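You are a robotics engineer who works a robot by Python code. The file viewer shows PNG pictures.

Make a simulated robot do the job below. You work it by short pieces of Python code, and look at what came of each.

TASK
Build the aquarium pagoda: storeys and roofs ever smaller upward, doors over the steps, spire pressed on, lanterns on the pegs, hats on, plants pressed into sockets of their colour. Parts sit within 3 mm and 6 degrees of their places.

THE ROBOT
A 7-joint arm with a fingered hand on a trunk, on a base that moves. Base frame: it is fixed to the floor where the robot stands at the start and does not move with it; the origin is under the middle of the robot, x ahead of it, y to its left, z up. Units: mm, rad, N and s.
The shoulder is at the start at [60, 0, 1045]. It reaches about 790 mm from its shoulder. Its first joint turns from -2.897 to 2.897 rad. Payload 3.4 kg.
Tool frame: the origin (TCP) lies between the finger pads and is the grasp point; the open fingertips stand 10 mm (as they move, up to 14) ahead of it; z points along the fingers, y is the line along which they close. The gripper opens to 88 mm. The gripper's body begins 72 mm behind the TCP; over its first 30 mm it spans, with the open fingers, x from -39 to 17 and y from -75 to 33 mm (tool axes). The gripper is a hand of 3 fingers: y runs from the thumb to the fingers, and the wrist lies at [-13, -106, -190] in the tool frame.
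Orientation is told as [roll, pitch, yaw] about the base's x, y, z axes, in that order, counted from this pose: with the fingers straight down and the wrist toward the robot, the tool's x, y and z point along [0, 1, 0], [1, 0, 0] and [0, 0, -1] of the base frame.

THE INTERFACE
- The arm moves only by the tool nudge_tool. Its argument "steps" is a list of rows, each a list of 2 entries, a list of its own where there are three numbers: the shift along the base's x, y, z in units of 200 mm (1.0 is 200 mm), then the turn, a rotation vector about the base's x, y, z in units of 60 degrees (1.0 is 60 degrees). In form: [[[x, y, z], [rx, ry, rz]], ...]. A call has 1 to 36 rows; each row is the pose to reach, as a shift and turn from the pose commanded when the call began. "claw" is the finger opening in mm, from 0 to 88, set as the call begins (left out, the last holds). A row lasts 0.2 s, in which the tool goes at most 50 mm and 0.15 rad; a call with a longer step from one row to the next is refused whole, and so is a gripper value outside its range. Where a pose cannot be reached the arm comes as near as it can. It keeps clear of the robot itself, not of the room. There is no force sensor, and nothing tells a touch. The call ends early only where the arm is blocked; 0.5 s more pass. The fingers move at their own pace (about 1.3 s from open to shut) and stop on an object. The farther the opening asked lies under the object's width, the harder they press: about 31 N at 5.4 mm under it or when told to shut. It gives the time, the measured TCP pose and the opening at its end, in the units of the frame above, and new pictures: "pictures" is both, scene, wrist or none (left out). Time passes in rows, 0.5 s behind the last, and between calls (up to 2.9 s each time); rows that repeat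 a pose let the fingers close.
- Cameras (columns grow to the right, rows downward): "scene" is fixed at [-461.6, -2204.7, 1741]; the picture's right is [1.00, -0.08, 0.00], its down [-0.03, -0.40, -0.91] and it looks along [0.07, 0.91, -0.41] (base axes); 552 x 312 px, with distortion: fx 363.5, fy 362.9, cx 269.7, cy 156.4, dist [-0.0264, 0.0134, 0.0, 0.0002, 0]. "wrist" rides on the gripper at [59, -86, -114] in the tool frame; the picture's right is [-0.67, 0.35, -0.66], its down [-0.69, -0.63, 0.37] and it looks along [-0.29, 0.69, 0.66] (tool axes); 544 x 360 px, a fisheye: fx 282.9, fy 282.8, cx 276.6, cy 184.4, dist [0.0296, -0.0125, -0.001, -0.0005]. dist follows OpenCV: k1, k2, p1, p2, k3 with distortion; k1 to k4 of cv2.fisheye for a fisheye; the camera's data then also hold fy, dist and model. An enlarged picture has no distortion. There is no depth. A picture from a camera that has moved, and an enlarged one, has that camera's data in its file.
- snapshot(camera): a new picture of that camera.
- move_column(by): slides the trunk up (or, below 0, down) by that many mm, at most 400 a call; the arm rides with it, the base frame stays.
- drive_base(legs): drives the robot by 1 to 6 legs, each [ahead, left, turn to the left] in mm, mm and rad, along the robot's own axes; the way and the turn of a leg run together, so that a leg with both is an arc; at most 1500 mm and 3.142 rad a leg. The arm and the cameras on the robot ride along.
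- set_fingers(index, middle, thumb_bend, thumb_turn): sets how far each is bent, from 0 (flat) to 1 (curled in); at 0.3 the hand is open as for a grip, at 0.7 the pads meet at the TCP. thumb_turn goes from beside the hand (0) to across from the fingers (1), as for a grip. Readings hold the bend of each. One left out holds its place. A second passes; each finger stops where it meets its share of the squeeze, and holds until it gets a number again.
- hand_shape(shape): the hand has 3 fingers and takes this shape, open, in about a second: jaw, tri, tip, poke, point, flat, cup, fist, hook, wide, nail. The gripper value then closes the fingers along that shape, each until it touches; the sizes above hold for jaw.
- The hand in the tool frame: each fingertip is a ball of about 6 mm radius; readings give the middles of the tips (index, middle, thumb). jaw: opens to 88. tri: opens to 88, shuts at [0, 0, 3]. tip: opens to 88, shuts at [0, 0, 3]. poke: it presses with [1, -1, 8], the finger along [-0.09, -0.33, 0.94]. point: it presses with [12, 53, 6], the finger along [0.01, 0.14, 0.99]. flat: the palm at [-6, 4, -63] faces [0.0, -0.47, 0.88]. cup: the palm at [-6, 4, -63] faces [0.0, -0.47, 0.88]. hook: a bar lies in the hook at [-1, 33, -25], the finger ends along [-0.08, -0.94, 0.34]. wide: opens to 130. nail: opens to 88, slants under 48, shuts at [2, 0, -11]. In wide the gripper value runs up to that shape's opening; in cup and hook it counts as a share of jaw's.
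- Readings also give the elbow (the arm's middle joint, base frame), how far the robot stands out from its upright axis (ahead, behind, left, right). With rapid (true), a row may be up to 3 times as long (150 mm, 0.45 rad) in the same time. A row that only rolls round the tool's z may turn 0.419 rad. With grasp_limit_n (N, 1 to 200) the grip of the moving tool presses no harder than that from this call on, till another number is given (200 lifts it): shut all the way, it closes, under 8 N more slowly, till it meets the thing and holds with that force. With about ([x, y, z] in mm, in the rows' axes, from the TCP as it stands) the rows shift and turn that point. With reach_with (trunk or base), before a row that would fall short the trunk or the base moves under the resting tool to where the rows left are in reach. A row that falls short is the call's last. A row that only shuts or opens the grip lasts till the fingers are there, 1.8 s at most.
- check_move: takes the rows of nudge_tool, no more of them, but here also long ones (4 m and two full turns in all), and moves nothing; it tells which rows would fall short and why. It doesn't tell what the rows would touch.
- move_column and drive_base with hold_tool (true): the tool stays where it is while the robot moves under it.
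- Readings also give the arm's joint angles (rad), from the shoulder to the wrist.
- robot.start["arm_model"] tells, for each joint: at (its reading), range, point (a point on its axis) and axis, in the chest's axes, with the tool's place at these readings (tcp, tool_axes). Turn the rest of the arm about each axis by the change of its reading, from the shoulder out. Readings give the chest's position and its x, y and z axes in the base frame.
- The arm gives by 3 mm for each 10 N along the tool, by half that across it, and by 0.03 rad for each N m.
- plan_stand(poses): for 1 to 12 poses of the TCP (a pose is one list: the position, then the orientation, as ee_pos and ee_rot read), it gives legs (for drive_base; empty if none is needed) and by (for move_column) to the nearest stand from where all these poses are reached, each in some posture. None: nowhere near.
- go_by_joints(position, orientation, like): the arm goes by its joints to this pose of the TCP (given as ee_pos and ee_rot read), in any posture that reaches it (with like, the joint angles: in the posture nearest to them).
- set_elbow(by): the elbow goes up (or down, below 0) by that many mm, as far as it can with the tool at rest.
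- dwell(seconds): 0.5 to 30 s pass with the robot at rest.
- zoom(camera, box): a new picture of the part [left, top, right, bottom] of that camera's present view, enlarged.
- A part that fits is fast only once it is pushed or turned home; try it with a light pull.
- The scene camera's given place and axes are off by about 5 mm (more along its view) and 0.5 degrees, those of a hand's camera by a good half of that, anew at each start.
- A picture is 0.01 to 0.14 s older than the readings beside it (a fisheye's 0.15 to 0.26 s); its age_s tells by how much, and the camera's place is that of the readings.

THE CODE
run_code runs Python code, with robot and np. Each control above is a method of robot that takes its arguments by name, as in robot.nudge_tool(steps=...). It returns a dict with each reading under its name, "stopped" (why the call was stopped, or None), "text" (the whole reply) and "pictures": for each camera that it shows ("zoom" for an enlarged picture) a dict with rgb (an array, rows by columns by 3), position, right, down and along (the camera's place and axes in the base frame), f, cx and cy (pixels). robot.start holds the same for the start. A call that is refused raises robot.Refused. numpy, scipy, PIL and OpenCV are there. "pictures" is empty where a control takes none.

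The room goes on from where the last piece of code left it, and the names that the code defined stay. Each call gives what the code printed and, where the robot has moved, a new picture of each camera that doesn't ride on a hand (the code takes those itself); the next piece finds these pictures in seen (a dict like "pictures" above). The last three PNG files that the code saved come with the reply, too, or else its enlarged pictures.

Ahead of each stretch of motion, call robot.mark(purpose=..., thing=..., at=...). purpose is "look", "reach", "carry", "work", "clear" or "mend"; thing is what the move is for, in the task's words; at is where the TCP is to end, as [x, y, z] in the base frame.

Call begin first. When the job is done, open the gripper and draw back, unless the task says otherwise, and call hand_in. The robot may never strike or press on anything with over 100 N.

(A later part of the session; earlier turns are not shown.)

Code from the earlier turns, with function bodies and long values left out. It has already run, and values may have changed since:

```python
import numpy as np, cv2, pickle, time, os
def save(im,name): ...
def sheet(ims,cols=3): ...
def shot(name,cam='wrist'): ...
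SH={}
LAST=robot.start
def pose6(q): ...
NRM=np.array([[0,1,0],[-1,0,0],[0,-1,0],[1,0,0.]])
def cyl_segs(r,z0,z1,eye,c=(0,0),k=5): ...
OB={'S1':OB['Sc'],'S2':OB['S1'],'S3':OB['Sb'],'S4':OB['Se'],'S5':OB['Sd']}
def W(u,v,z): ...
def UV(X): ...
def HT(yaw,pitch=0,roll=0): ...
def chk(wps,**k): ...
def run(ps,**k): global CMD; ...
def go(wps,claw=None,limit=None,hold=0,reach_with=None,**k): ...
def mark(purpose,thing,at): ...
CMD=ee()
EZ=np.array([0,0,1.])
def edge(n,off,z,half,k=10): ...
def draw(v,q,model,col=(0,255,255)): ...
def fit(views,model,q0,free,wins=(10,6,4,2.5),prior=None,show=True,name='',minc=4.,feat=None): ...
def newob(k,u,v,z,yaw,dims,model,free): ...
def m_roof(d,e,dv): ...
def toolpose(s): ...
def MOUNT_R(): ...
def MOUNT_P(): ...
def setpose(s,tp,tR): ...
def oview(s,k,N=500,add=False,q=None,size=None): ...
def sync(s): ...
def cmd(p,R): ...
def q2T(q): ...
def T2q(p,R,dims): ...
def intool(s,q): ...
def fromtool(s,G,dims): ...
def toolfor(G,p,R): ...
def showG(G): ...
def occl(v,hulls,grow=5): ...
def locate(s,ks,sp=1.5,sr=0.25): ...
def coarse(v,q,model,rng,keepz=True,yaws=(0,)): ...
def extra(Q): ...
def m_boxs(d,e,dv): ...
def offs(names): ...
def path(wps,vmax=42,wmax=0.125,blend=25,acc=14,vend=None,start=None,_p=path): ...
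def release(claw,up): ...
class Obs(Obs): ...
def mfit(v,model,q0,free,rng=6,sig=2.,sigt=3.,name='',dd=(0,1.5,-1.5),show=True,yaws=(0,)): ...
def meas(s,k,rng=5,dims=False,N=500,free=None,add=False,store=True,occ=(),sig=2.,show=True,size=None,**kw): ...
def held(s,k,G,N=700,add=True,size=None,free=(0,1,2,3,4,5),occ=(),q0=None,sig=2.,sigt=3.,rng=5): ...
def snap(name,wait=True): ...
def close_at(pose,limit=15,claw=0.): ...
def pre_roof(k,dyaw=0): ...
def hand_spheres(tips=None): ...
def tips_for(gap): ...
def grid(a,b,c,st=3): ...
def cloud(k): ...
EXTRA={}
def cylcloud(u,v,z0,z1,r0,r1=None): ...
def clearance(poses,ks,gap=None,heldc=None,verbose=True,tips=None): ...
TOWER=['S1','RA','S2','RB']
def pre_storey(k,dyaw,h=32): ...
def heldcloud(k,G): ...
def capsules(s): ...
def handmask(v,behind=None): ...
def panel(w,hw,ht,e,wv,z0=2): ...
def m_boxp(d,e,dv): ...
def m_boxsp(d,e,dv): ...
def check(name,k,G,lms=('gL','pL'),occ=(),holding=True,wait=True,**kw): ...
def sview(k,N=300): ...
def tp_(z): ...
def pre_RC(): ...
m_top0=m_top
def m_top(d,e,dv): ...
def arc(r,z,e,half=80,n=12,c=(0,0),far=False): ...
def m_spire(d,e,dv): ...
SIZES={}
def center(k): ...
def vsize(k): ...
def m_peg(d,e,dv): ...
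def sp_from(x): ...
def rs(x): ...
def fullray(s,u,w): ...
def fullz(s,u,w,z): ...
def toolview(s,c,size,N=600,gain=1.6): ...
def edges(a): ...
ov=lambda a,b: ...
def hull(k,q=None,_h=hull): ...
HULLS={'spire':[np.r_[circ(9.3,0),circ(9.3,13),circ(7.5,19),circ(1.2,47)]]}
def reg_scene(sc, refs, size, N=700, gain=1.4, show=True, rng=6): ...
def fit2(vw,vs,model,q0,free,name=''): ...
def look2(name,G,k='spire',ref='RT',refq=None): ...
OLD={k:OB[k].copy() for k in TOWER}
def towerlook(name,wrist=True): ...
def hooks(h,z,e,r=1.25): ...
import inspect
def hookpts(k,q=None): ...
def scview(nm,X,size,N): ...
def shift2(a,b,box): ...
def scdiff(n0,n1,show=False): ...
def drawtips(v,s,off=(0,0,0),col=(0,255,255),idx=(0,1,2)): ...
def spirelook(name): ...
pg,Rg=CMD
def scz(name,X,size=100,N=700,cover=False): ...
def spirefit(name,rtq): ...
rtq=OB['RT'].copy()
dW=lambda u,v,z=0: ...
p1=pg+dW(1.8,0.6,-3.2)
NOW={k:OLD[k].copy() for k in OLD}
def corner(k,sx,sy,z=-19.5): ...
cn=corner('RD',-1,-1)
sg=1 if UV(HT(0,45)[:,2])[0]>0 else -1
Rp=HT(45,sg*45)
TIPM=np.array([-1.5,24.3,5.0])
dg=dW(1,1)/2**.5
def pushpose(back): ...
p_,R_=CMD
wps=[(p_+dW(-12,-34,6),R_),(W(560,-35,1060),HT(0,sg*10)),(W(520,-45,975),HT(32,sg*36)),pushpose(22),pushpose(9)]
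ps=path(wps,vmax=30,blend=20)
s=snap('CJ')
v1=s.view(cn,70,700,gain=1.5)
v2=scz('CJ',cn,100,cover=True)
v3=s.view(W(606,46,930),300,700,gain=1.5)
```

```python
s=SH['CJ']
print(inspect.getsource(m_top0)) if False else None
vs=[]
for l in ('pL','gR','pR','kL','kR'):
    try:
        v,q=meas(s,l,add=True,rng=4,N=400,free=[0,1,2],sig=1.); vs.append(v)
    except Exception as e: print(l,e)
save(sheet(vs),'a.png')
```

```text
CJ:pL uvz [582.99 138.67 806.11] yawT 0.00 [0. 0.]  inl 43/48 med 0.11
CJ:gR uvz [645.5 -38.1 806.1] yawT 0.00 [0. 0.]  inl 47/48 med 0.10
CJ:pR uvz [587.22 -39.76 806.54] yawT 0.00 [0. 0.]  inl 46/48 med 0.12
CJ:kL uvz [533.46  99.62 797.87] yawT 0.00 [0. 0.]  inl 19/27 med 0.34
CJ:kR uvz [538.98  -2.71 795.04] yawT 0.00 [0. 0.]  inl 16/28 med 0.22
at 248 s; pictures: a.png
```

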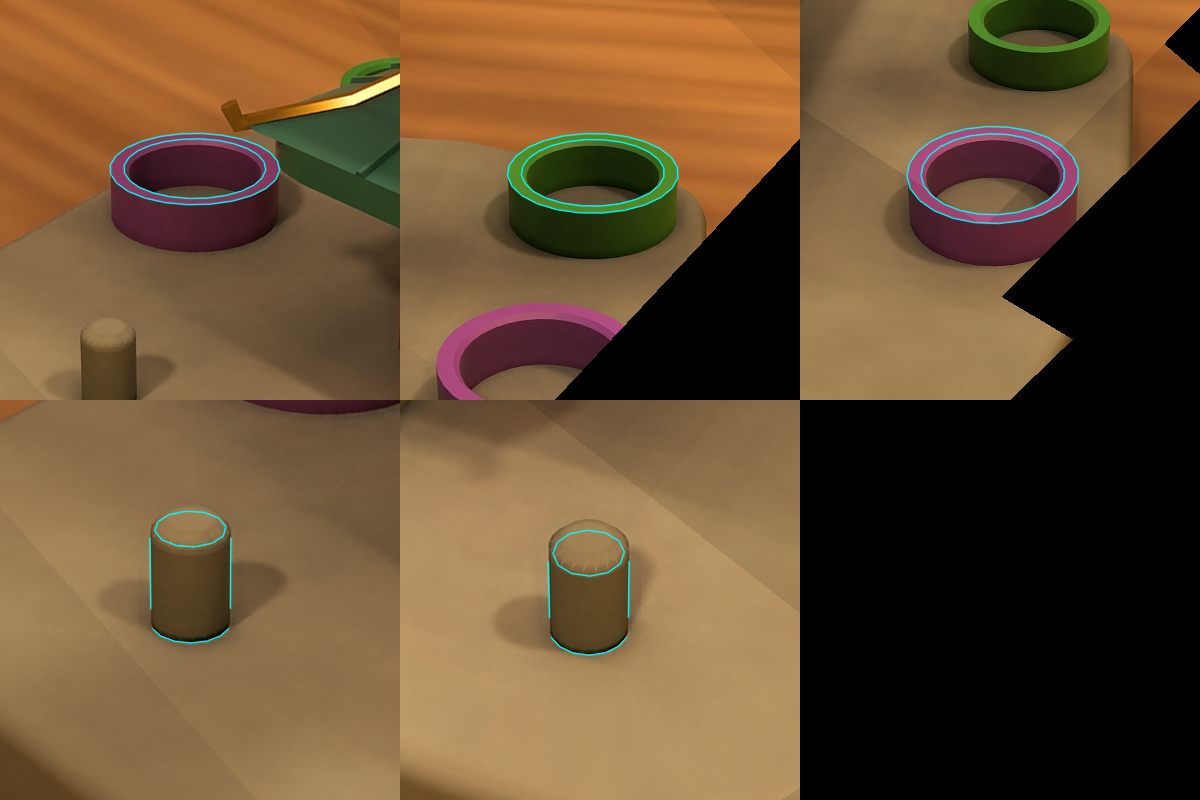

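```python
s=SH['CJ']; locate(s,['pL','gR','pR'],sp=1.5,sr=0.25)
def m_hooks(d,e,dv):
    return None
def m_side(d,e,dv):
    # roof seen from the side: red rim's outer faces, plate's faces
    wo,wi,dep,we,ze,foot=d; S=[]
    for n in NRM:
        if e@n>we/2+20:
            t=np.cross(EZ,n)
            S.append(edge(n,wo/2,0,wo/2-4,8)) if e[2]>-3 else None
            S.append(edge(n,we/2,-ze-5.0,we/2-12,12))
            S.append(edge(n,we/2,-ze,we/2-12,12))
    return S
def tipsW(s,off=(0.9,1.5,2)):
    tp,tR=toolpose(s); return [tp+tR@(np.array(t)+off) for t in s.rd['fingertips']]
for t in tipsW(s): print(UV(t).round(1), 'along %.1f across %.1f dz %.1f'%((t-cn)@dg,(t-cn)@np.cross(EZ,dg),(t-cn)[2]))
v3=s.view(W(590,46,930),200,1000,gain=1.5)
for k in ('RA','RB','RD','RC','RT'):
    for n,X in hookpts(k,OB[k]).items():
        if n in('NL','NR'): v3.line(np.array([X+1.25*np.array([np.cos(a),np.sin(a),0]) for a in np.linspace(0,6.3,9)]),(0,255,255))
for k in ('RA','RB','RD','RC'): draw(v3,OB[k],m_roof,(255,255,0))
save(sheet([v3]),'a.png')
print(UV(toolpose(s)[0]).round(2),UV(CMD[0]).round(2))
```

```text
locate CJ [-0.19 -1.16 -0.87] [-0.03 -0.15 -0.  ] sd [0.12 0.14 0.14 0.03 0.06 0.05] [('pL', 0.07), ('gR', 0.09), ('pR', 0.08)]
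[551.2  -1.8 928.1] along -9.7 across 6.8 dz -1.6
[562.3 -12.5 929.9] along -9.4 across -8.7 dz 0.2
[531.1 -28.8 895.3] along -43.0 across 1.9 dz -34.3
[540.85 -20.73 915.39] [539.82 -20.14 917.32]
at 248 s; pictures: a.png
```

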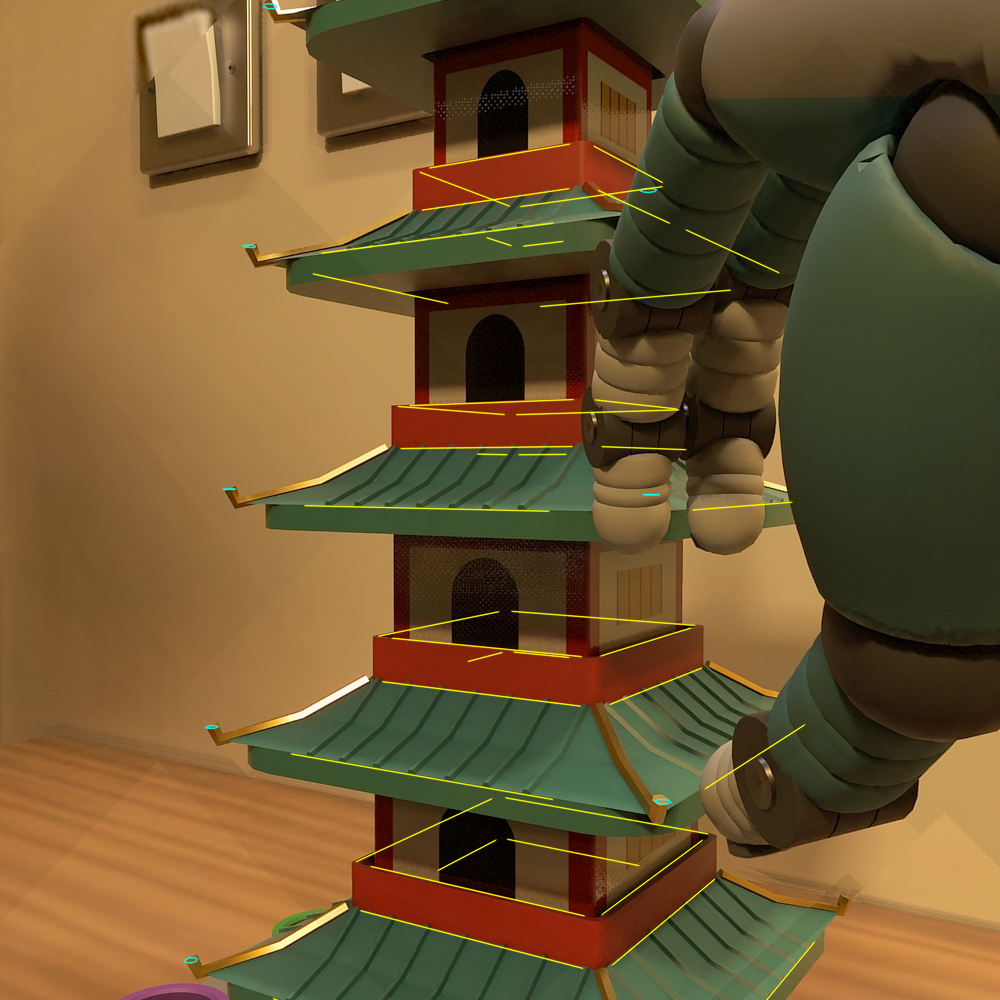

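```python
pa,Ra=CMD
mark('mend','roofs',pa+dg*13-[0,0,1.2])
run([(pa+dg*a+dW(-0.2,0.2,-1.2)*min(1,a/7),Ra) for a in (3,6.5,9,10.5,11.8,13)])
def towerside(name,ks=('RA','RB','RD','RC','RT'),lms=('pL','gR','pR')):
    s=snap(name)
    for l in lms: meas(s,l,add=True,rng=3,N=400,free=[0,1,2],sig=1.,show=False)
    locate(s,list(lms),sp=1.5,sr=0.25)
    s.cover([60,60,480,360],115)
    v2=scz(name,cn,100,cover=True)
    v3=s.view(W(590,46,930),260,1000,gain=1.5)
    for k in ks:
        for n,X in hookpts(k,OB[k]).items():
            if n in('NL','NR'): v3.line(np.array([X+1.25*np.array([np.cos(a),np.sin(a),0]) for a in np.linspace(0,6.3,9)]),(0,255,255))
    save(sheet([v3]),'a.png'); save(sheet([v2]),'b.png')
    return s
s=towerside('CK')
for t in tipsW(s): print(UV(t).round(1), 'along %.1f across %.1f dz %.1f'%((t-cn)@dg,(t-cn)@np.cross(EZ,dg),(t-cn)[2]))
scdiff('S_CI','S_CK')
```

```text
t 250.0 stop None uvz [548.8 -11.5 916.9] rpy(T) [ -0.1 -44.9  44.8] gap 32.3 q [ 1.82  1.84  1.41  2.28 -0.9   0.35 -0.99] elb [ 121. -285.  971.] chestz 1043.8
   n 6 err(uvz) [-0.  -0.7  0.8] rot [-0.13  0.07 -0.27]
locate CK [ 0.96 -1.4   0.42] [ 0.01 -0.06  0.01] sd [0.12 0.15 0.13 0.03 0.06 0.05] [('pL', 0.05), ('gR', 0.08), ('pR', 0.1)]
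[560.9   7.2 928. ] along 3.5 across 6.3 dz -1.7
[570.8  -3.2 928.7] along 3.2 across -8.1 dz -1.0
[540.4 -20.4 894.8] along -30.5 across 1.2 dz -34.8
RT shift mm (right, down) [ 4.06 -1.1 ] err 0.221
RC shift mm (right, down) [ 4.06 -1.17] err 0.092
RD shift mm (right, down) [ 3.89 -1.35] err 0.348
RB shift mm (right, down) [ 1.7  -0.64] err 0.098
RA shift mm (right, down) [ 0.28 -0.12] err 0.069
F shift mm (right, down) [ 0.05 -0.03] err 0.026
view dir uvz [ 0.13  0.94 -0.33]
at 251 s; pictures: scene, a.png, b.png
```

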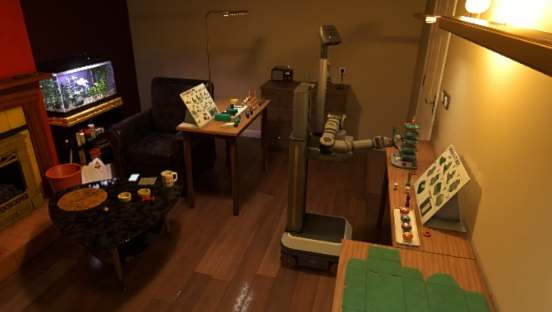

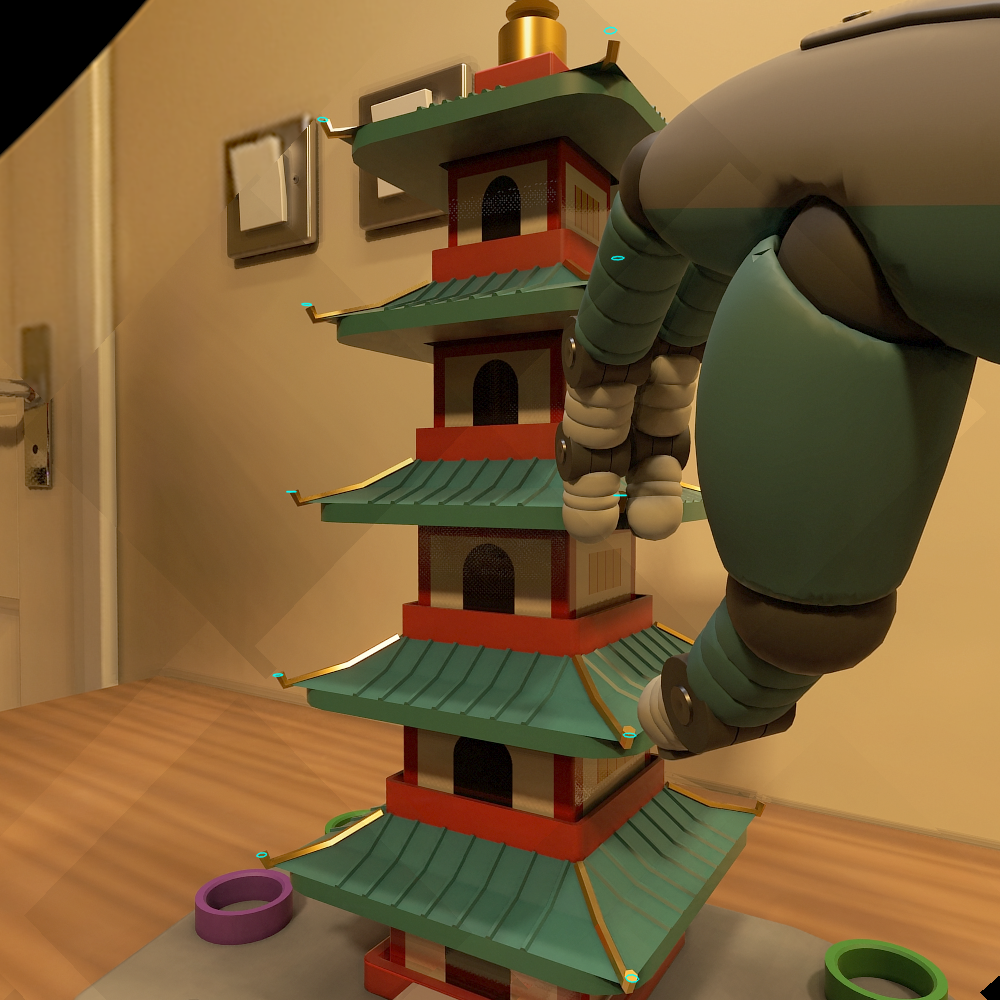

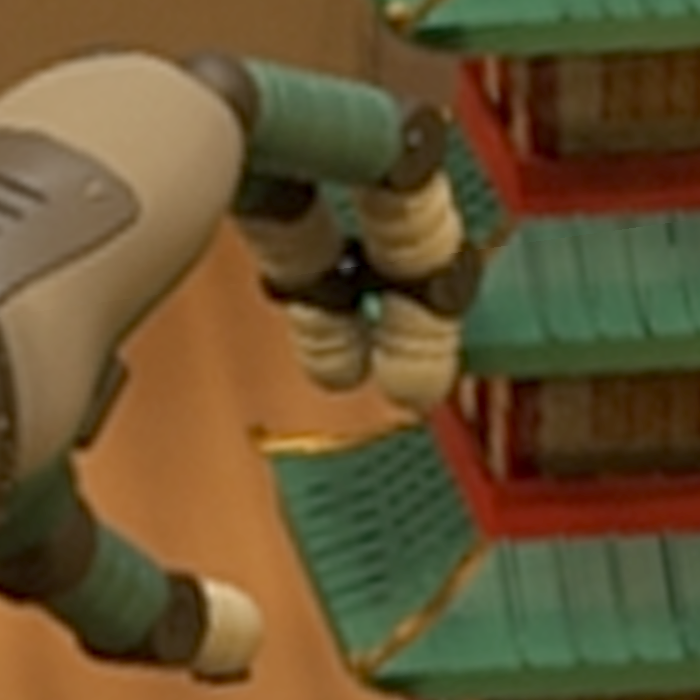

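```python
for k,d_ in dict(RA=(.3,.3),S2=(1,1),RB=(1.9,1.5),S3=(3,2),RD=(4.4,2.7),S4=(4.4,2.7),RC=(4.4,2.7),S5=(4.4,2.7),RT=(4.4,2.7),spire=(4.4,2.7)).items(): OB[k][:3]+=dW(*d_)
s=SH['CK']
def m_rimside(d,e,dv):
    wo,wi,dep,we,ze,foot=d; S=[]
    # upright corner edges of the red rim seen in silhouette, and level edges of the faces in view
    for n in NRM:
        if e@n>we/2+10:
            S+=[edge(n,wo/2,0,wo/2-3,8),edge(n,wo/2,-foot,wo/2-4,8),edge(n,we/2,-ze,we*0.3,12)]
    cs=[np.array([a*wo/2,b*wo/2,0]) for a in(1,-1) for b in (1,-1)]; an=[np.cross(-e,c-e)[2]/np.linalg.norm((c-e)[:2]) for c in cs]
    for c in (cs[int(np.argmax(an))],cs[int(np.argmin(an))]): S.append((c*0.995-[0,0,1],c*0.995-[0,0,foot-1],6))
    return S
vs=[]
for k in ('RA','RB','RD','RC'):
    v=oview(s,k,600,add=False,size=130); occl(v,[])
    q=mfit(v,m_rimside,OB[k].copy(),[0,1,3],rng=0,sig=1.,name=k); vs.append(v)
    print('   from axis',UV(q[:3]-OB['F'][:3])[:2].round(2),' guess',UV(OB[k][:3]-OB['F'][:3])[:2].round(2))
v=s.view(OB['RT'][:3]+[0,0,0],110,600,gain=1.5); draw(v,OB['RT'],m_top0); draw(v,OB['spire'],m_spire); vs.append(v)
save(sheet(vs),'a.png')
```

```text
RA uvz [610.49  48.75 853.45] yawT 1.25 [0. 0.]  inl 51/63 med 0.27
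   from axis [0.05 0.42]  guess [-0.31  0.33]
RB uvz [611.    49.1  901.28] yawT 2.95 [0. 0.]  inl 33/56 med 0.49
   from axis [0.56 0.77]  guess [0.23 0.09]
RD uvz [611.61  48.51 949.17] yawT 3.44 [0. 0.]  inl 32/34 med 0.55
   from axis [1.16 0.18]  guess [1.06 0.37]
RC uvz [610.29  47.1  997.2 ] yawT 2.39 [0. 0.]  inl 25/34 med 0.14
   from axis [-0.15 -1.23]  guess [-0.2  -0.68]
at 251 s; pictures: a.png
```

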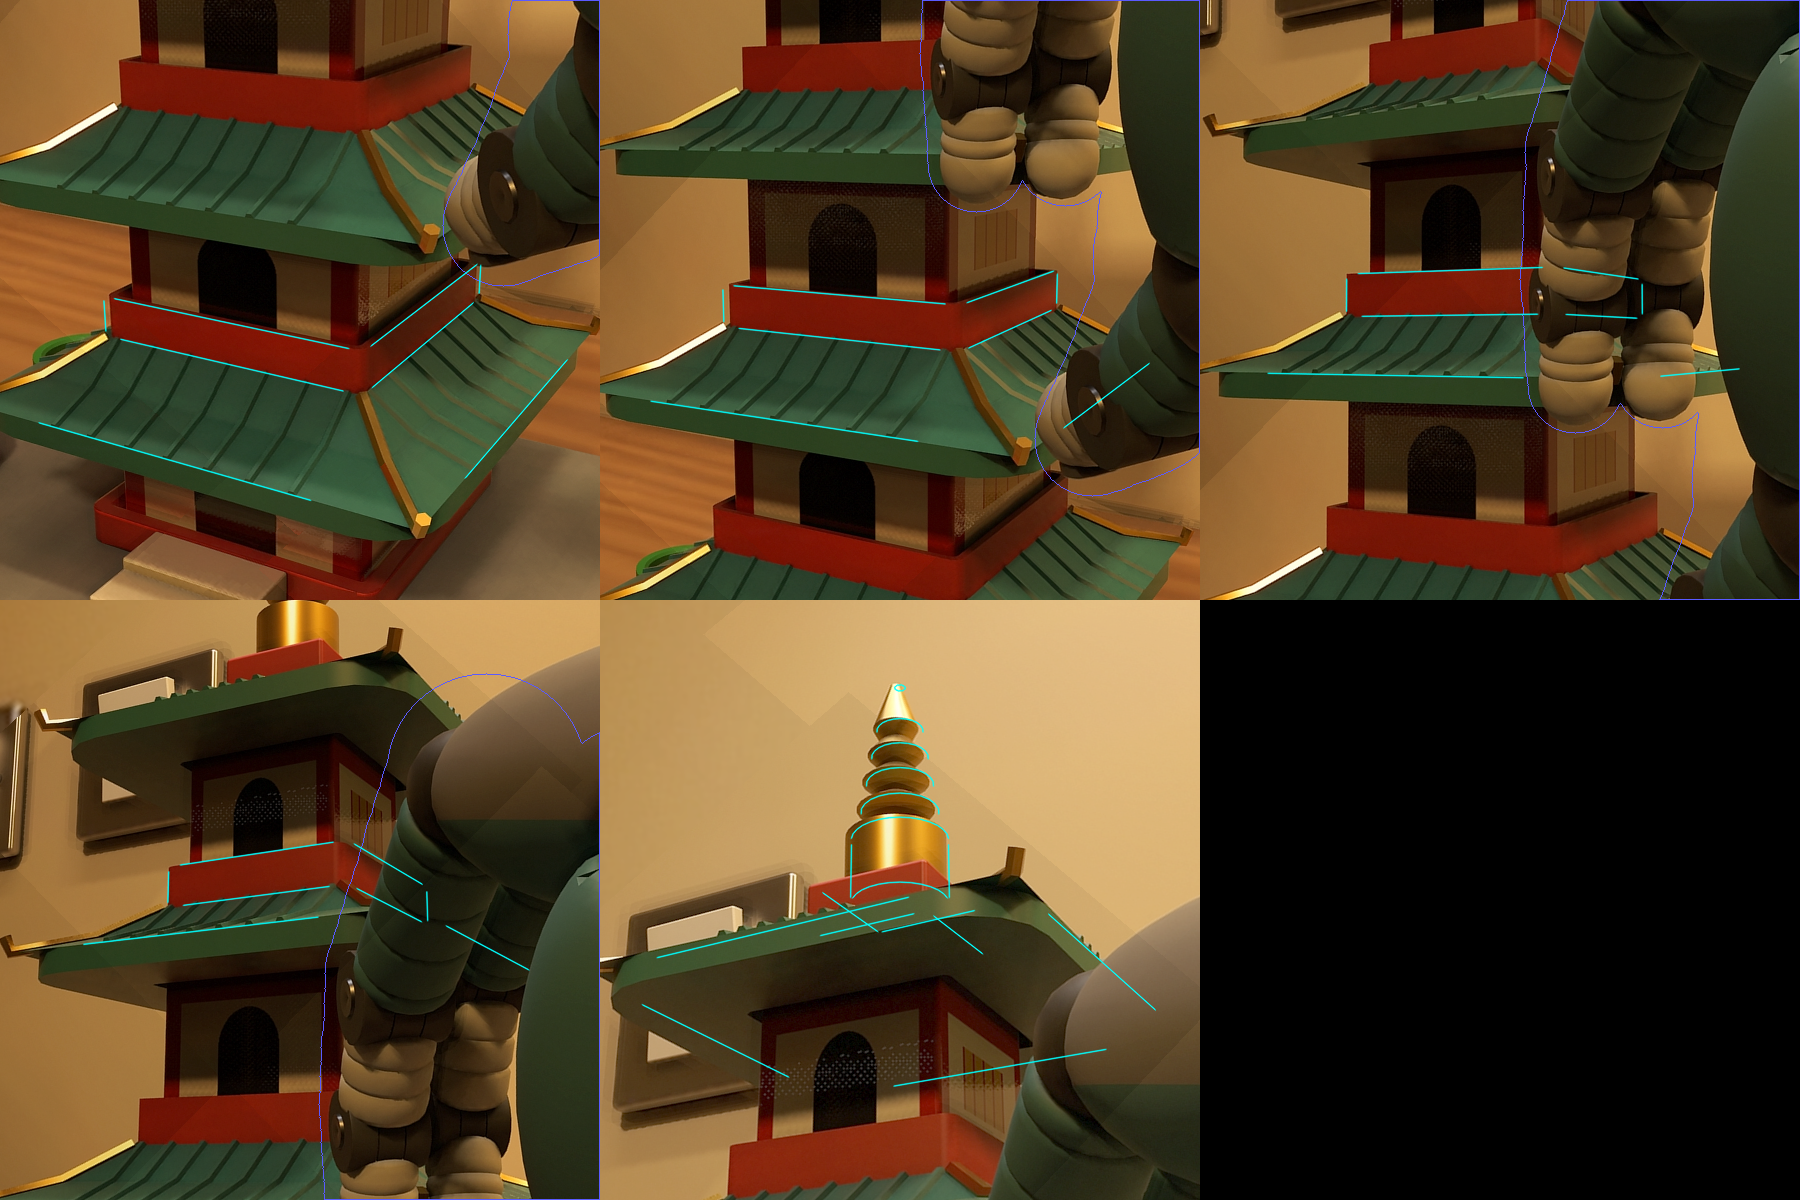

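```python
NOW={k:OB[k].copy() for k in TOWER}
def best_shots(X,n=4):
    out=[]
    for nm,s_ in SH.items():
        if not s_.wrist: continue
        p,R=s_.pose(); d=X-p; c=R.T@d/np.linalg.norm(d)
        try: px=s_.fullpx(X)
        except Exception as e: px=None
        if c[2]>0.5: out.append((round(float(np.linalg.norm(d))),nm,len(s_.tiles)))
    return sorted(out)[:n]
for nm,X in dict(l1=W(521,-351,798),l2=W(580,-377,798),h1=W(640,-112,788),h2=W(640,-754,788)).items(): print(nm,best_shots(X,8))
vs=[SH['AP'].view(W(521,-351,798),70,500,gain=1.5),SH['AP'].view(W(580,-377,798),70,500,gain=1.5),SH['AG'].view(W(521,-351,798),70,500,gain=1.5),SH['AG'].view(W(580,-377,798),70,500,gain=1.5),SH['AZ'].view(W(640,-754,788),60,500,gain=1.5),SH['BM'].view(W(640,-112,788),60,500,gain=1.5)]
save(sheet(vs),'a.png')
sc=shot('S_L','scene'); sc.fix=SH['S_BZ'].fix
vs=[]
for X in (W(521,-351,798),W(580,-377,798),W(640,-112,788),W(640,-754,788),W(592,-290,830),W(573,-517,820)):
    sc.add(X,150); vs.append(sc.view(X,100 if X[2]<810 else 160,500,gain=1.4))
save(sheet(vs),'b.png')
```

```text
l1 [(253, 'AQ', 4), (267, 'AP', 9), (270, 'BP', 1), (270, 'BQ', 6), (272, 'BA', 4), (288, 'AZ', 9), (333, 'BO', 7), (355, 'AL', 10)]
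l2 [(281, 'AQ', 4), (294, 'AP', 9), (310, 'BP', 1), (310, 'BQ', 6), (314, 'BA', 4), (328, 'AZ', 9), (352, 'BO', 7), (376, 'AL', 10)]
h1 [(176, 'AQ', 4), (199, 'AP', 9), (221, 'BP', 1), (221, 'BQ', 6), (225, 'E', 8), (235, 'BA', 4), (251, 'G', 10), (252, 'AZ', 9)]
h2 [(129, 'AJ', 4), (143, 'BN', 4), (145, 'AK', 4), (158, 'AI', 7), (165, 'BM', 2), (300, 'BL', 2), (330, 'AH', 3), (648, 'AQ', 4)]
at 251 s; pictures: a.png, b.png
```

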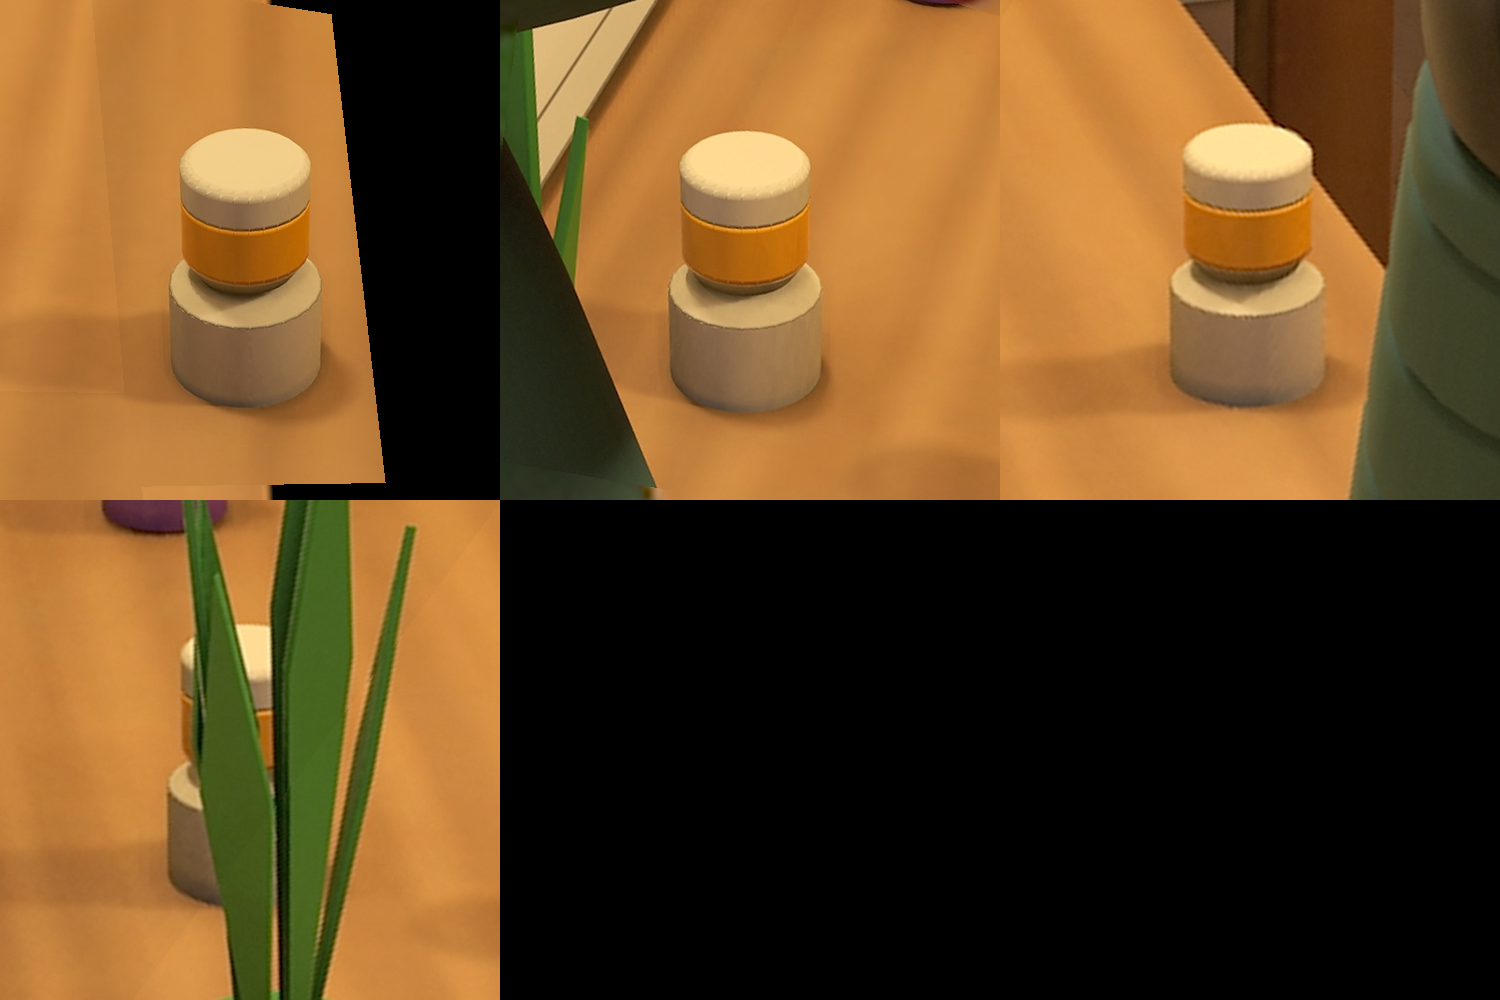

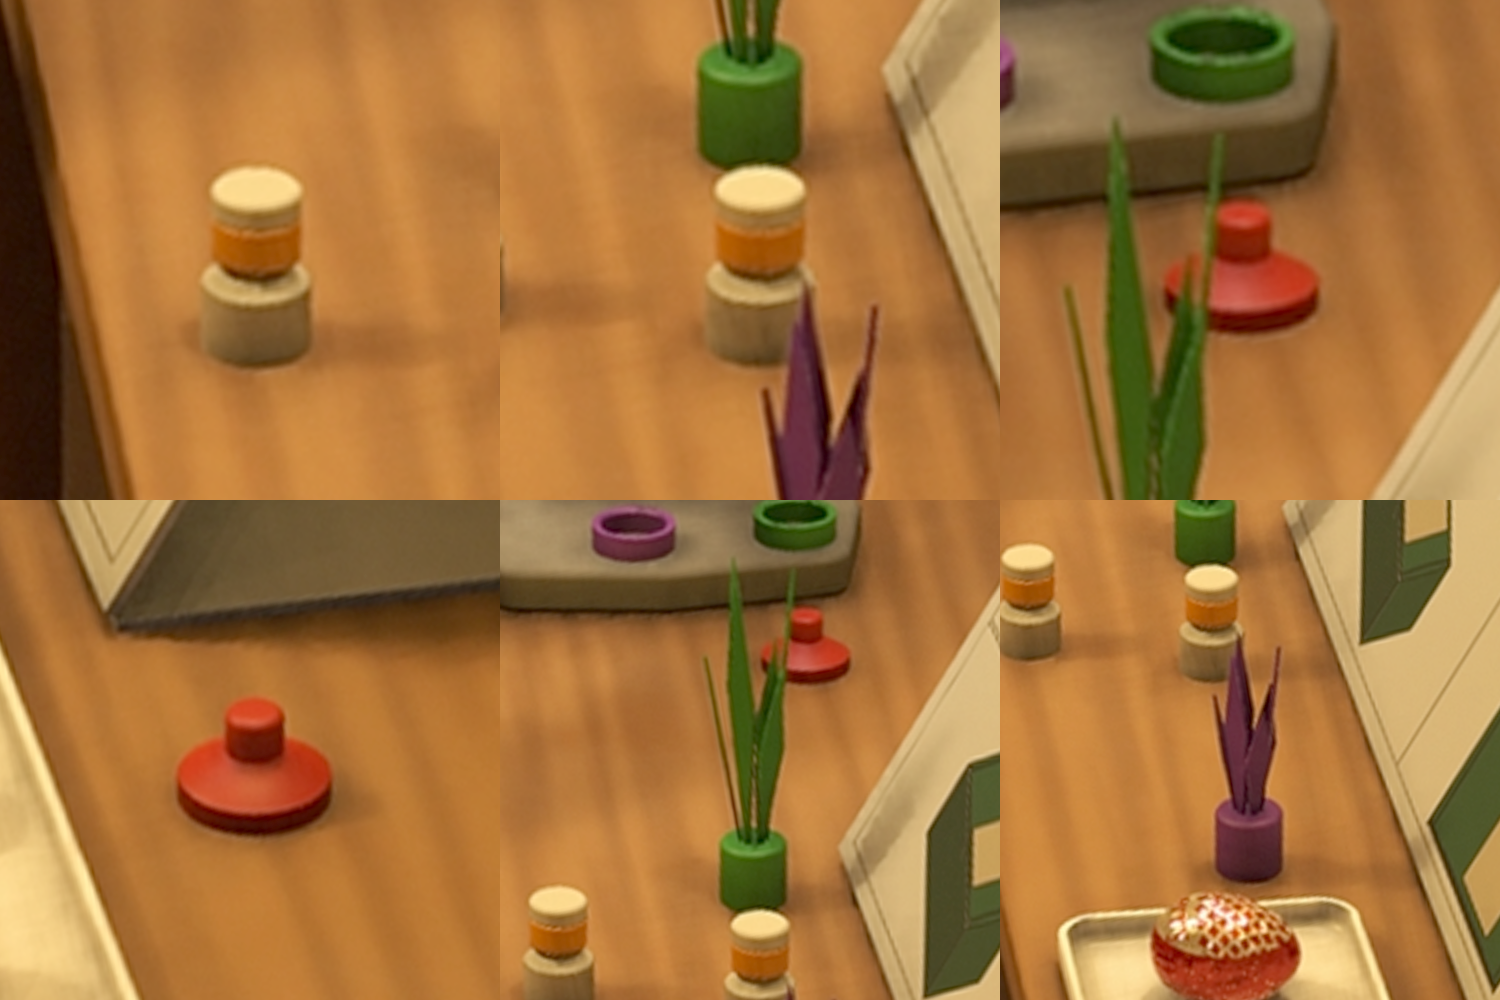

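```python
def m_lan(d,e,dv):
    rf,hf,rb,H,zb=d[:5]
    S=arc(rf-0.3,0,e,75)+arc(rf,hf,e,100,14)+cyl_segs(rf,1,hf-1,e,k=4)+cyl_segs(rb,zb+1,H-2,e,k=4)+arc(rb-0.8,H,e,60,8,far=True)+arc(rb,H-6,e,75,10)+arc(rb-0.1,zb,e,70,10)
    return S
for k,(u,v) in dict(l1=(521,-351),l2=(580,-377)).items():
    newob(k,u,v,779.4,0,[10.5,13,9,37,22],m_lan,[0,1]); SIZES[k]=(18,60)
    HULLS[k]=[np.array([[10.5*np.cos(a),10.5*np.sin(a),z] for a in np.linspace(0,6.28,16) for z in (0,37)])]
vs=[]
for nm,k in (('AP','l1'),('AP','l2'),('AG','l1')):
    v=oview(SH[nm],k,600); v.mask=np.zeros((600,600),bool)
    q=mfit(v,m_lan,OB[k].copy(),[0,1],rng=4,show=False); q=mfit(v,m_lan,q,[0,1,6,7,8,9,10],rng=0,name=nm+k); vs.append(v)
    if nm=='AP': OB[k]=q
save(sheet(vs),'a.png')
import itertools
for pk in ('kR','kL'):
    res=[]
    for yaw,pit,rol in itertools.product((-90,-75,-60,-45,30,45,60,75,90,105),(0,),(-30,-20,-10,0,10,20,30)):
        R=HT(yaw,pit,rol); c=[]
        for z in (831,850,862):
            r=clearance([(np.r_[OB[pk][:2],z],R)],TOWER,gap=28,verbose=False); c.append(r)
        res.append((yaw,rol,c))
    print(res[0])
    break
```

```text
POOR  0.3
APl1 uvz [ 521.69 -349.39  779.4 ] yawT 0.00 [0. 0.] [10.82  7.59  8.71 34.67 19.6 ] inl 57/70 med 0.32
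POOR  0.31
APl2 uvz [ 580.1  -374.34  779.4 ] yawT 0.00 [0. 0.] [10.81  7.31  8.68 34.61 19.86] inl 50/70 med 0.32
POOR  0.36
AGl1 uvz [ 521.77 -349.71  779.4 ] yawT 0.00 [0. 0.] [10.94  7.05  8.84 35.02 19.68] inl 53/70 med 0.36
(-90, -30, [{'S1': (28.6, 'finger', 0), 'RA': (9.9, 'finger', 0), 'S2': (-0.7, 'finger', 0), 'RB': (-12.8, 'finger', 0), 'S3': (-18.7, 'wrist', 0), 'RD': (-32.1, 'wrist', 0), 'S4': (-35.6, 'wrist', 0), 'RC': (-35.1, 'wrist', 0), 'S5': (-16.9, 'wrist', 0), 'RT': (-21.2, 'wrist', 0), 'wall': (140.0, 'cam', 0), 'table': (40.4, 'finger', 0)}, {'S1': (39.9, 'finger', 0), 'RA': (21.9, 'finger', 0), 'S2': (11.1, 'finger', 0), 'RB': (-5.3, 'finger', 0), 'S3': (-7.5, 'palm', 0), 'RD': (-19.8, 'wrist', 0), 'S4': (-33.4, 'wrist', 0), 'RC': (-32.3, 'wrist', 0), 'S5': (-29.8, 'wrist', 0), 'RT': (-30.8, 'wrist', 0), 'wall': (140.0, 'cam', 0), 'table': (59.4, 'finger', 0)}, {'S1': (47.4, 'finger', 0), 'RA': (26.1, 'finger', 0), 'S2': (18.8, 'finger', 0), 'RB': (3.3, 'finger', 0), 'S3': (-2.5, 'finger', 0), 'RD': (-16.4, 'cam', 0), 'S4': (-30.8, 'wrist', 0), 'RC': (-35.9, 'wrist', 0), 'S5': (-33.4, 'wrist', 0), 'RT': (-29.5, 'wrist', 0), 'wall': (140.0, 'cam', 0), 'table': (71.4, 'finger', 0)}])
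at 251 s; pictures: a.png
```

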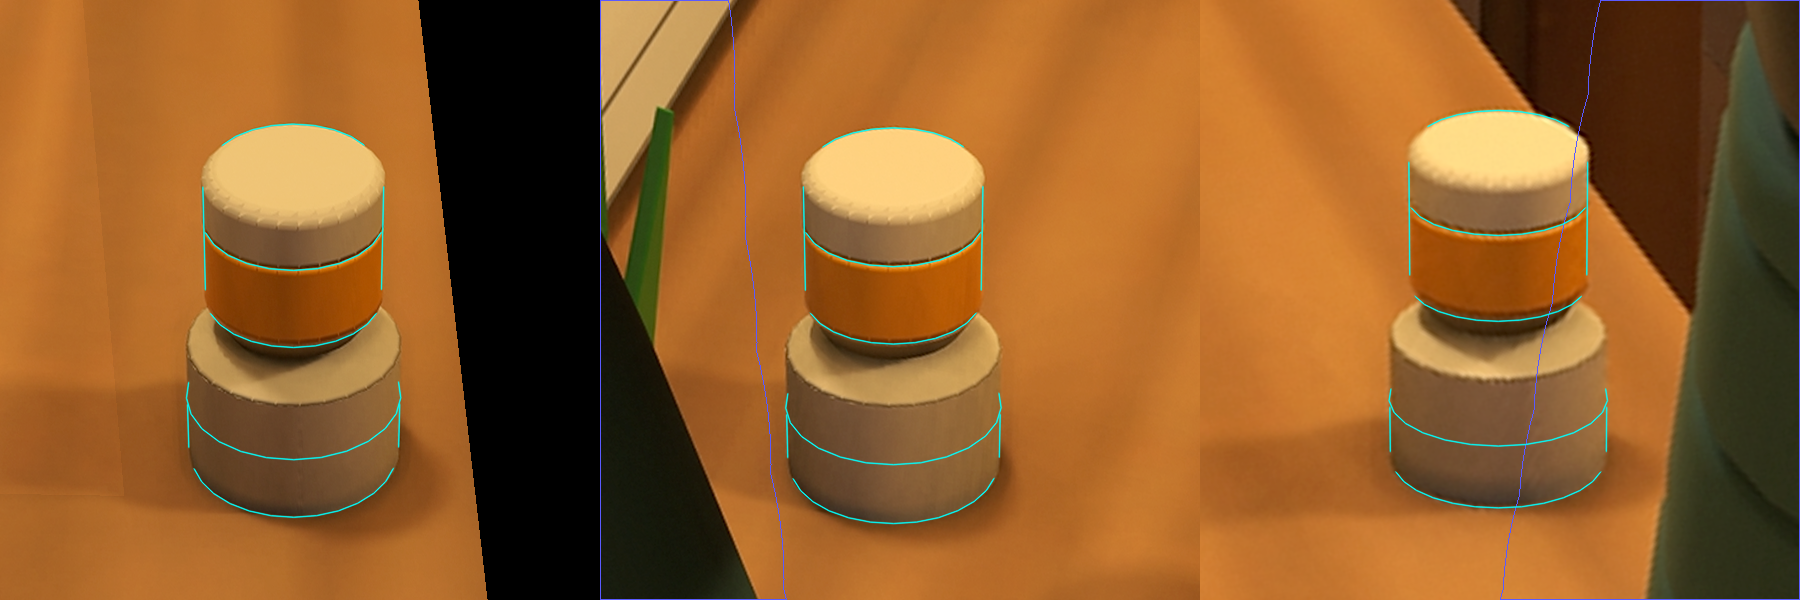

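```python
vs=[]
for nm,k in (('AP','l1'),('AP','l2')):
    v=oview(SH[nm],k,600); q=OB[k].copy(); q[7]=14.2
    q,O=fit([v],m_lan,q,[0,1,6,7,8,9,10],wins=(6,4,2.5),show=False); draw(v,q,m_lan); print(UV(q).round(2),q[6:].round(2)); OB[k]=q; vs.append(v)
def minclear(poses,ks,**k):
    r=clearance(poses,ks,verbose=False,**k); key=min(r,key=lambda x:r[x][0]); return r[key][0],key,r[key][1]
for pk in ('kR','kL'):
    print(pk)
    for yaw in (-105,-90,-75,-60,45,60,75,90,105):
        row=[]
        for rol in ((0,10,20,30) if yaw<0 else (0,-10,-20,-30)):
            R=HT(yaw,0,rol); row.append('%5.1f %-3s %-6s'%minclear([(np.r_[OB[pk][:2],z],R) for z in (829,847,862)],TOWER,gap=26))
        print('%5d'%yaw,' | '.join(row))
```

```text
[ 521.69 -349.34  779.4 ] [10.78 14.45  8.7  34.71 19.63]
[ 580.1  -374.33  779.4 ] [10.79 14.34  8.67 34.62 19.86]
kR
 -105 -24.2 RT  wrist  | -17.7 RC  cam    | -18.6 RC  cam    | -10.7 RC  cam   
  -90 -18.1 RC  cam    | -20.2 RC  cam    | -10.1 RC  cam    |  13.8 RC  cam   
  -75  -7.9 RC  cam    |  -6.1 RC  cam    |  15.0 RA  finger |  15.2 RA  finger
  -60   6.3 RC  cam    |  10.2 RA  finger |  10.3 RA  finger |  10.5 RA  finger
   45  -8.0 RB  finger |  -7.5 RB  finger |  -4.2 RB  finger |  -2.9 RA  finger
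   60  -6.0 RB  finger |  -1.8 RA  finger |  -0.7 RA  finger |   0.2 RA  finger
   75   0.7 RB  finger |   3.0 RA  finger |   3.8 RA  finger |   4.1 RA  finger
   90   2.9 RD  palm   |   8.6 RA  finger |   8.7 RA  finger |   8.5 RA  finger
  105   1.5 RD  palm   |  14.2 RA  finger |  13.7 RA  finger |  13.6 RA  finger
kL
 -105  13.8 RD  palm   |  17.1 RA  finger |  16.5 RA  finger |  15.9 RA  finger
  -90  11.6 RB  finger |  13.7 RA  finger |  13.8 RA  finger |  13.5 RA  finger
  -75   4.8 RB  finger |   7.6 RA  finger |   8.5 RA  finger |   8.8 RA  finger
  -60  -2.7 RB  finger |   1.9 RA  finger |   3.1 RA  finger |   4.0 RA  finger
   45   0.0 RB  finger |   1.2 RA  finger |   2.4 RA  finger |   2.0 RA  finger
   60   3.0 RD  palm   |   5.8 RA  finger |   6.5 RA  finger |   6.5 RA  finger
   75  -0.6 RC  flange |  10.8 RA  finger |  11.3 RA  finger |  11.4 RA  finger
   90 -19.3 RT  wrist  |   6.1 RC  flange |  16.2 RA  finger |  16.2 RA  finger
  105 -37.1 RT  wrist  | -14.2 RT  wrist  |  12.2 RD  flange |  13.2 RA  finger
at 251 s; pictures: none, as the robot has not moved
```

```python
GP=np.array([-0.3,0.5,5.0])   # point between the pads, in the camera-based tool frame
def tcp_for(X,R): return X-R@GP
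EXTRA['tip']=np.vstack([cylcloud(609.6,47,1045,1058,9),cylcloud(609.6,47,1058,1092,8,2)])
EXTRA['l1']=cylcloud(521.7,-349.3,779,815,10.8); EXTRA['l2']=cylcloud(580.1,-374.3,779,815,10.8)
RL=HT(60,0,-13)
X1=OB['l1'][:3]+[0,0,27]
p_,R_=CMD
wps=[(p_-dg*26+[0,0,2],R_),(W(505,-170,915),HT(52,20,-7)),(tcp_for(X1,RL)+dW(0,25,55),RL),(tcp_for(X1,RL)+[0,0,24],RL)]
ps=path(wps,blend=25); print(len(ps))
clearance(ps[1:],TOWER+['tip','board','gplant','hat1','l1','l2','pplantF'],gap=34)
chk(wps+[(tcp_for(X1,RL),RL),(W(500,-100,870),HT(90,0,-13)),(W(536,-5,829),HT(102,0,-13))])
```

```text
13
clear: {'l1': (14.4, 'finger', 11), 'gplant': (24.7, 'finger', 8), 'RD': (31.3, 'finger', 0), 'l2': (44.1, 'finger', 11), 'RC': (44.7, 'finger', 0)}
21 rows: every row is in reach
fingertips at the last pose, as now bent (base frame): [[503.0, -160.0, 824.0], [517.0, -162.0, 828.0], [502.0, -207.0, 826.0]]
at 251 s; pictures: scene
```

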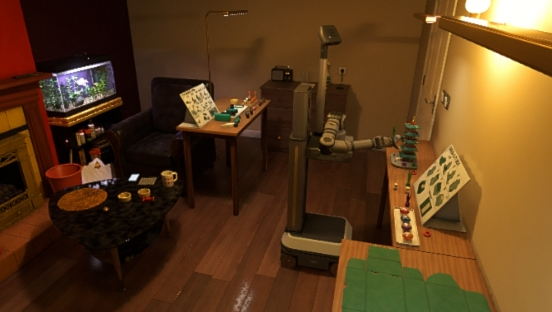

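```python
mark('reach','lantern',tcp_for(X1,RL))
go(wps,blend=25,acc=10)
s=snap('CL')
v1,q1=meas(s,'l1',add=True,rng=6,N=600,free=[0,1],size=70); drawtips(v1,s,(0.9,1.5,2),(255,255,0))
v2,q2=meas(s,'l2',add=True,rng=6,N=600,free=[0,1],size=70)
v3=scz('CL',OB['l1'][:3]+[0,0,30],120,600)
save(sheet([v1,v2,v3]),'a.png')
sc=SH['S_CL']; sc.cover([385,100,440,185],45); scdiff('S_CK','S_CL'); scdiff('S_BK','S_CL')
print(UV(toolpose(s)[0]).round(2),UV(CMD[0]).round(2))
```

```text
t 253.7 stop None uvz [ 522.  -347.2  834.3] rpy(T) [-13.    0.1  60.4] gap 34.0 q [ 1.67  1.57  1.52  1.34 -0.93  1.23 -1.57] elb [ 160. -295. 1038.] chestz 1039.5
   n 14 err(uvz) [ 1.8  1.9 -0.9] rot [-0.05  0.02  0.35]
CL:l1 uvz [ 519.55 -352.49  779.4 ] yawT 0.00 [0. 0.]  inl 46/70 med 0.71
CL:l2 uvz [ 578.63 -377.88  779.4 ] yawT 0.00 [0. 0.]  inl 18/32 med 0.77
RT shift mm (right, down) [-0.34  0.18] err 0.019
RC shift mm (right, down) [-0.21  0.16] err 0.022
RD shift mm (right, down) [-0.18  0.06] err 0.399
RB shift mm (right, down) [0.04 0.13] err 0.092
RA shift mm (right, down) [0.04 0.03] err 0.009
F shift mm (right, down) [-0.02  0.01] err 0.008
view dir uvz [ 0.13  0.94 -0.33]
RT shift mm (right, down) [1.04 0.56] err 0.270
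RC shift mm (right, down) [1.08 0.04] err 0.072
RD shift mm (right, down) [ 1.43 -0.59] err 0.078
RB shift mm (right, down) [ 0.46 -0.55] err 0.050
RA shift mm (right, down) [-0.35 -0.29] err 0.038
F shift mm (right, down) [-0.41 -0.39] err 0.024
view dir uvz [ 0.13  0.94 -0.33]
[ 520.99 -349.73  834.85] [ 520.21 -349.06  835.2 ]
at 254 s; pictures: scene, a.png
```

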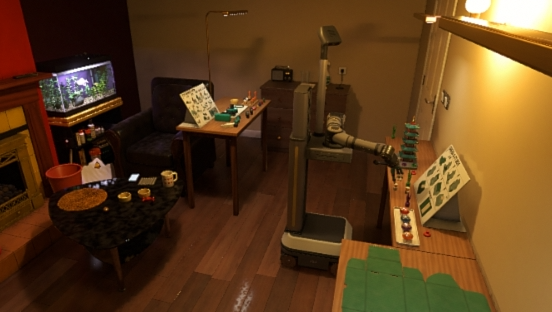

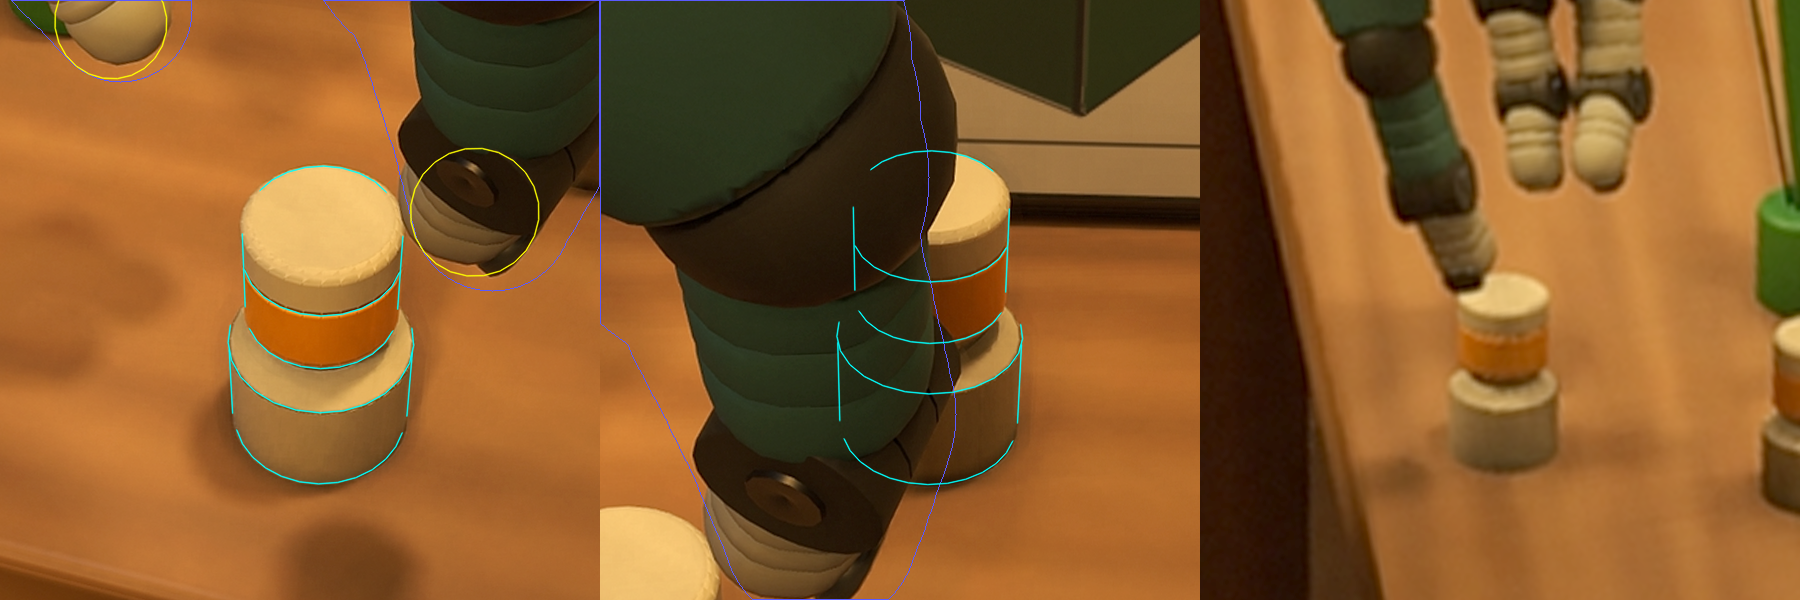

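```python
s=SH['CL']; OB['l1']=q1.copy()
v=oview(s,'l1',800,add=True,size=56); occl(v,[])
qa,O=fit([v],m_lan,q1.copy(),[0,1,2],wins=(6,4,2.5),show=False); print('z free',UV(qa).round(2),np.median(abs(O[0].res(qa))).round(2))
qb,O=fit([v],m_lan,q1.copy(),[0,1,6,7,8,9,10],wins=(6,4,2.5),show=False); print('dims free',UV(qb).round(2),qb[6:].round(2),np.median(abs(O[0].res(qb))).round(2))
draw(v,qb,m_lan)
sc=SH['S_CL']; reg_scene(sc,[(qb,m_lan)],60); v3=sc.view(qb[:3]+[0,0,35],100,800,gain=1.4); draw(v3,qb,m_lan)
def drawtipsS(v,s,off=(0.9,1.5,2),col=(255,255,0)):
    e=v.s.pose()[0]
    for c in tipsW(s,off):
        d=(c-e)/np.linalg.norm(c-e); a=np.cross(d,EZ); a/=np.linalg.norm(a); b=np.cross(d,a)
        v.line(np.array([c+6*(np.cos(x)*a+np.sin(x)*b) for x in np.linspace(0,2*np.pi,25)]),col)
drawtipsS(v3,s)
save(sheet([v,v3]),'a.png')
```

```text
z free [ 518.85 -352.72  780.28] 0.52
dims free [ 519.41 -352.59  779.4 ] [10.82 14.71  8.75 34.98 19.6 ] 0.35
scene reg med 0.49 n 26
at 254 s; pictures: a.png
```

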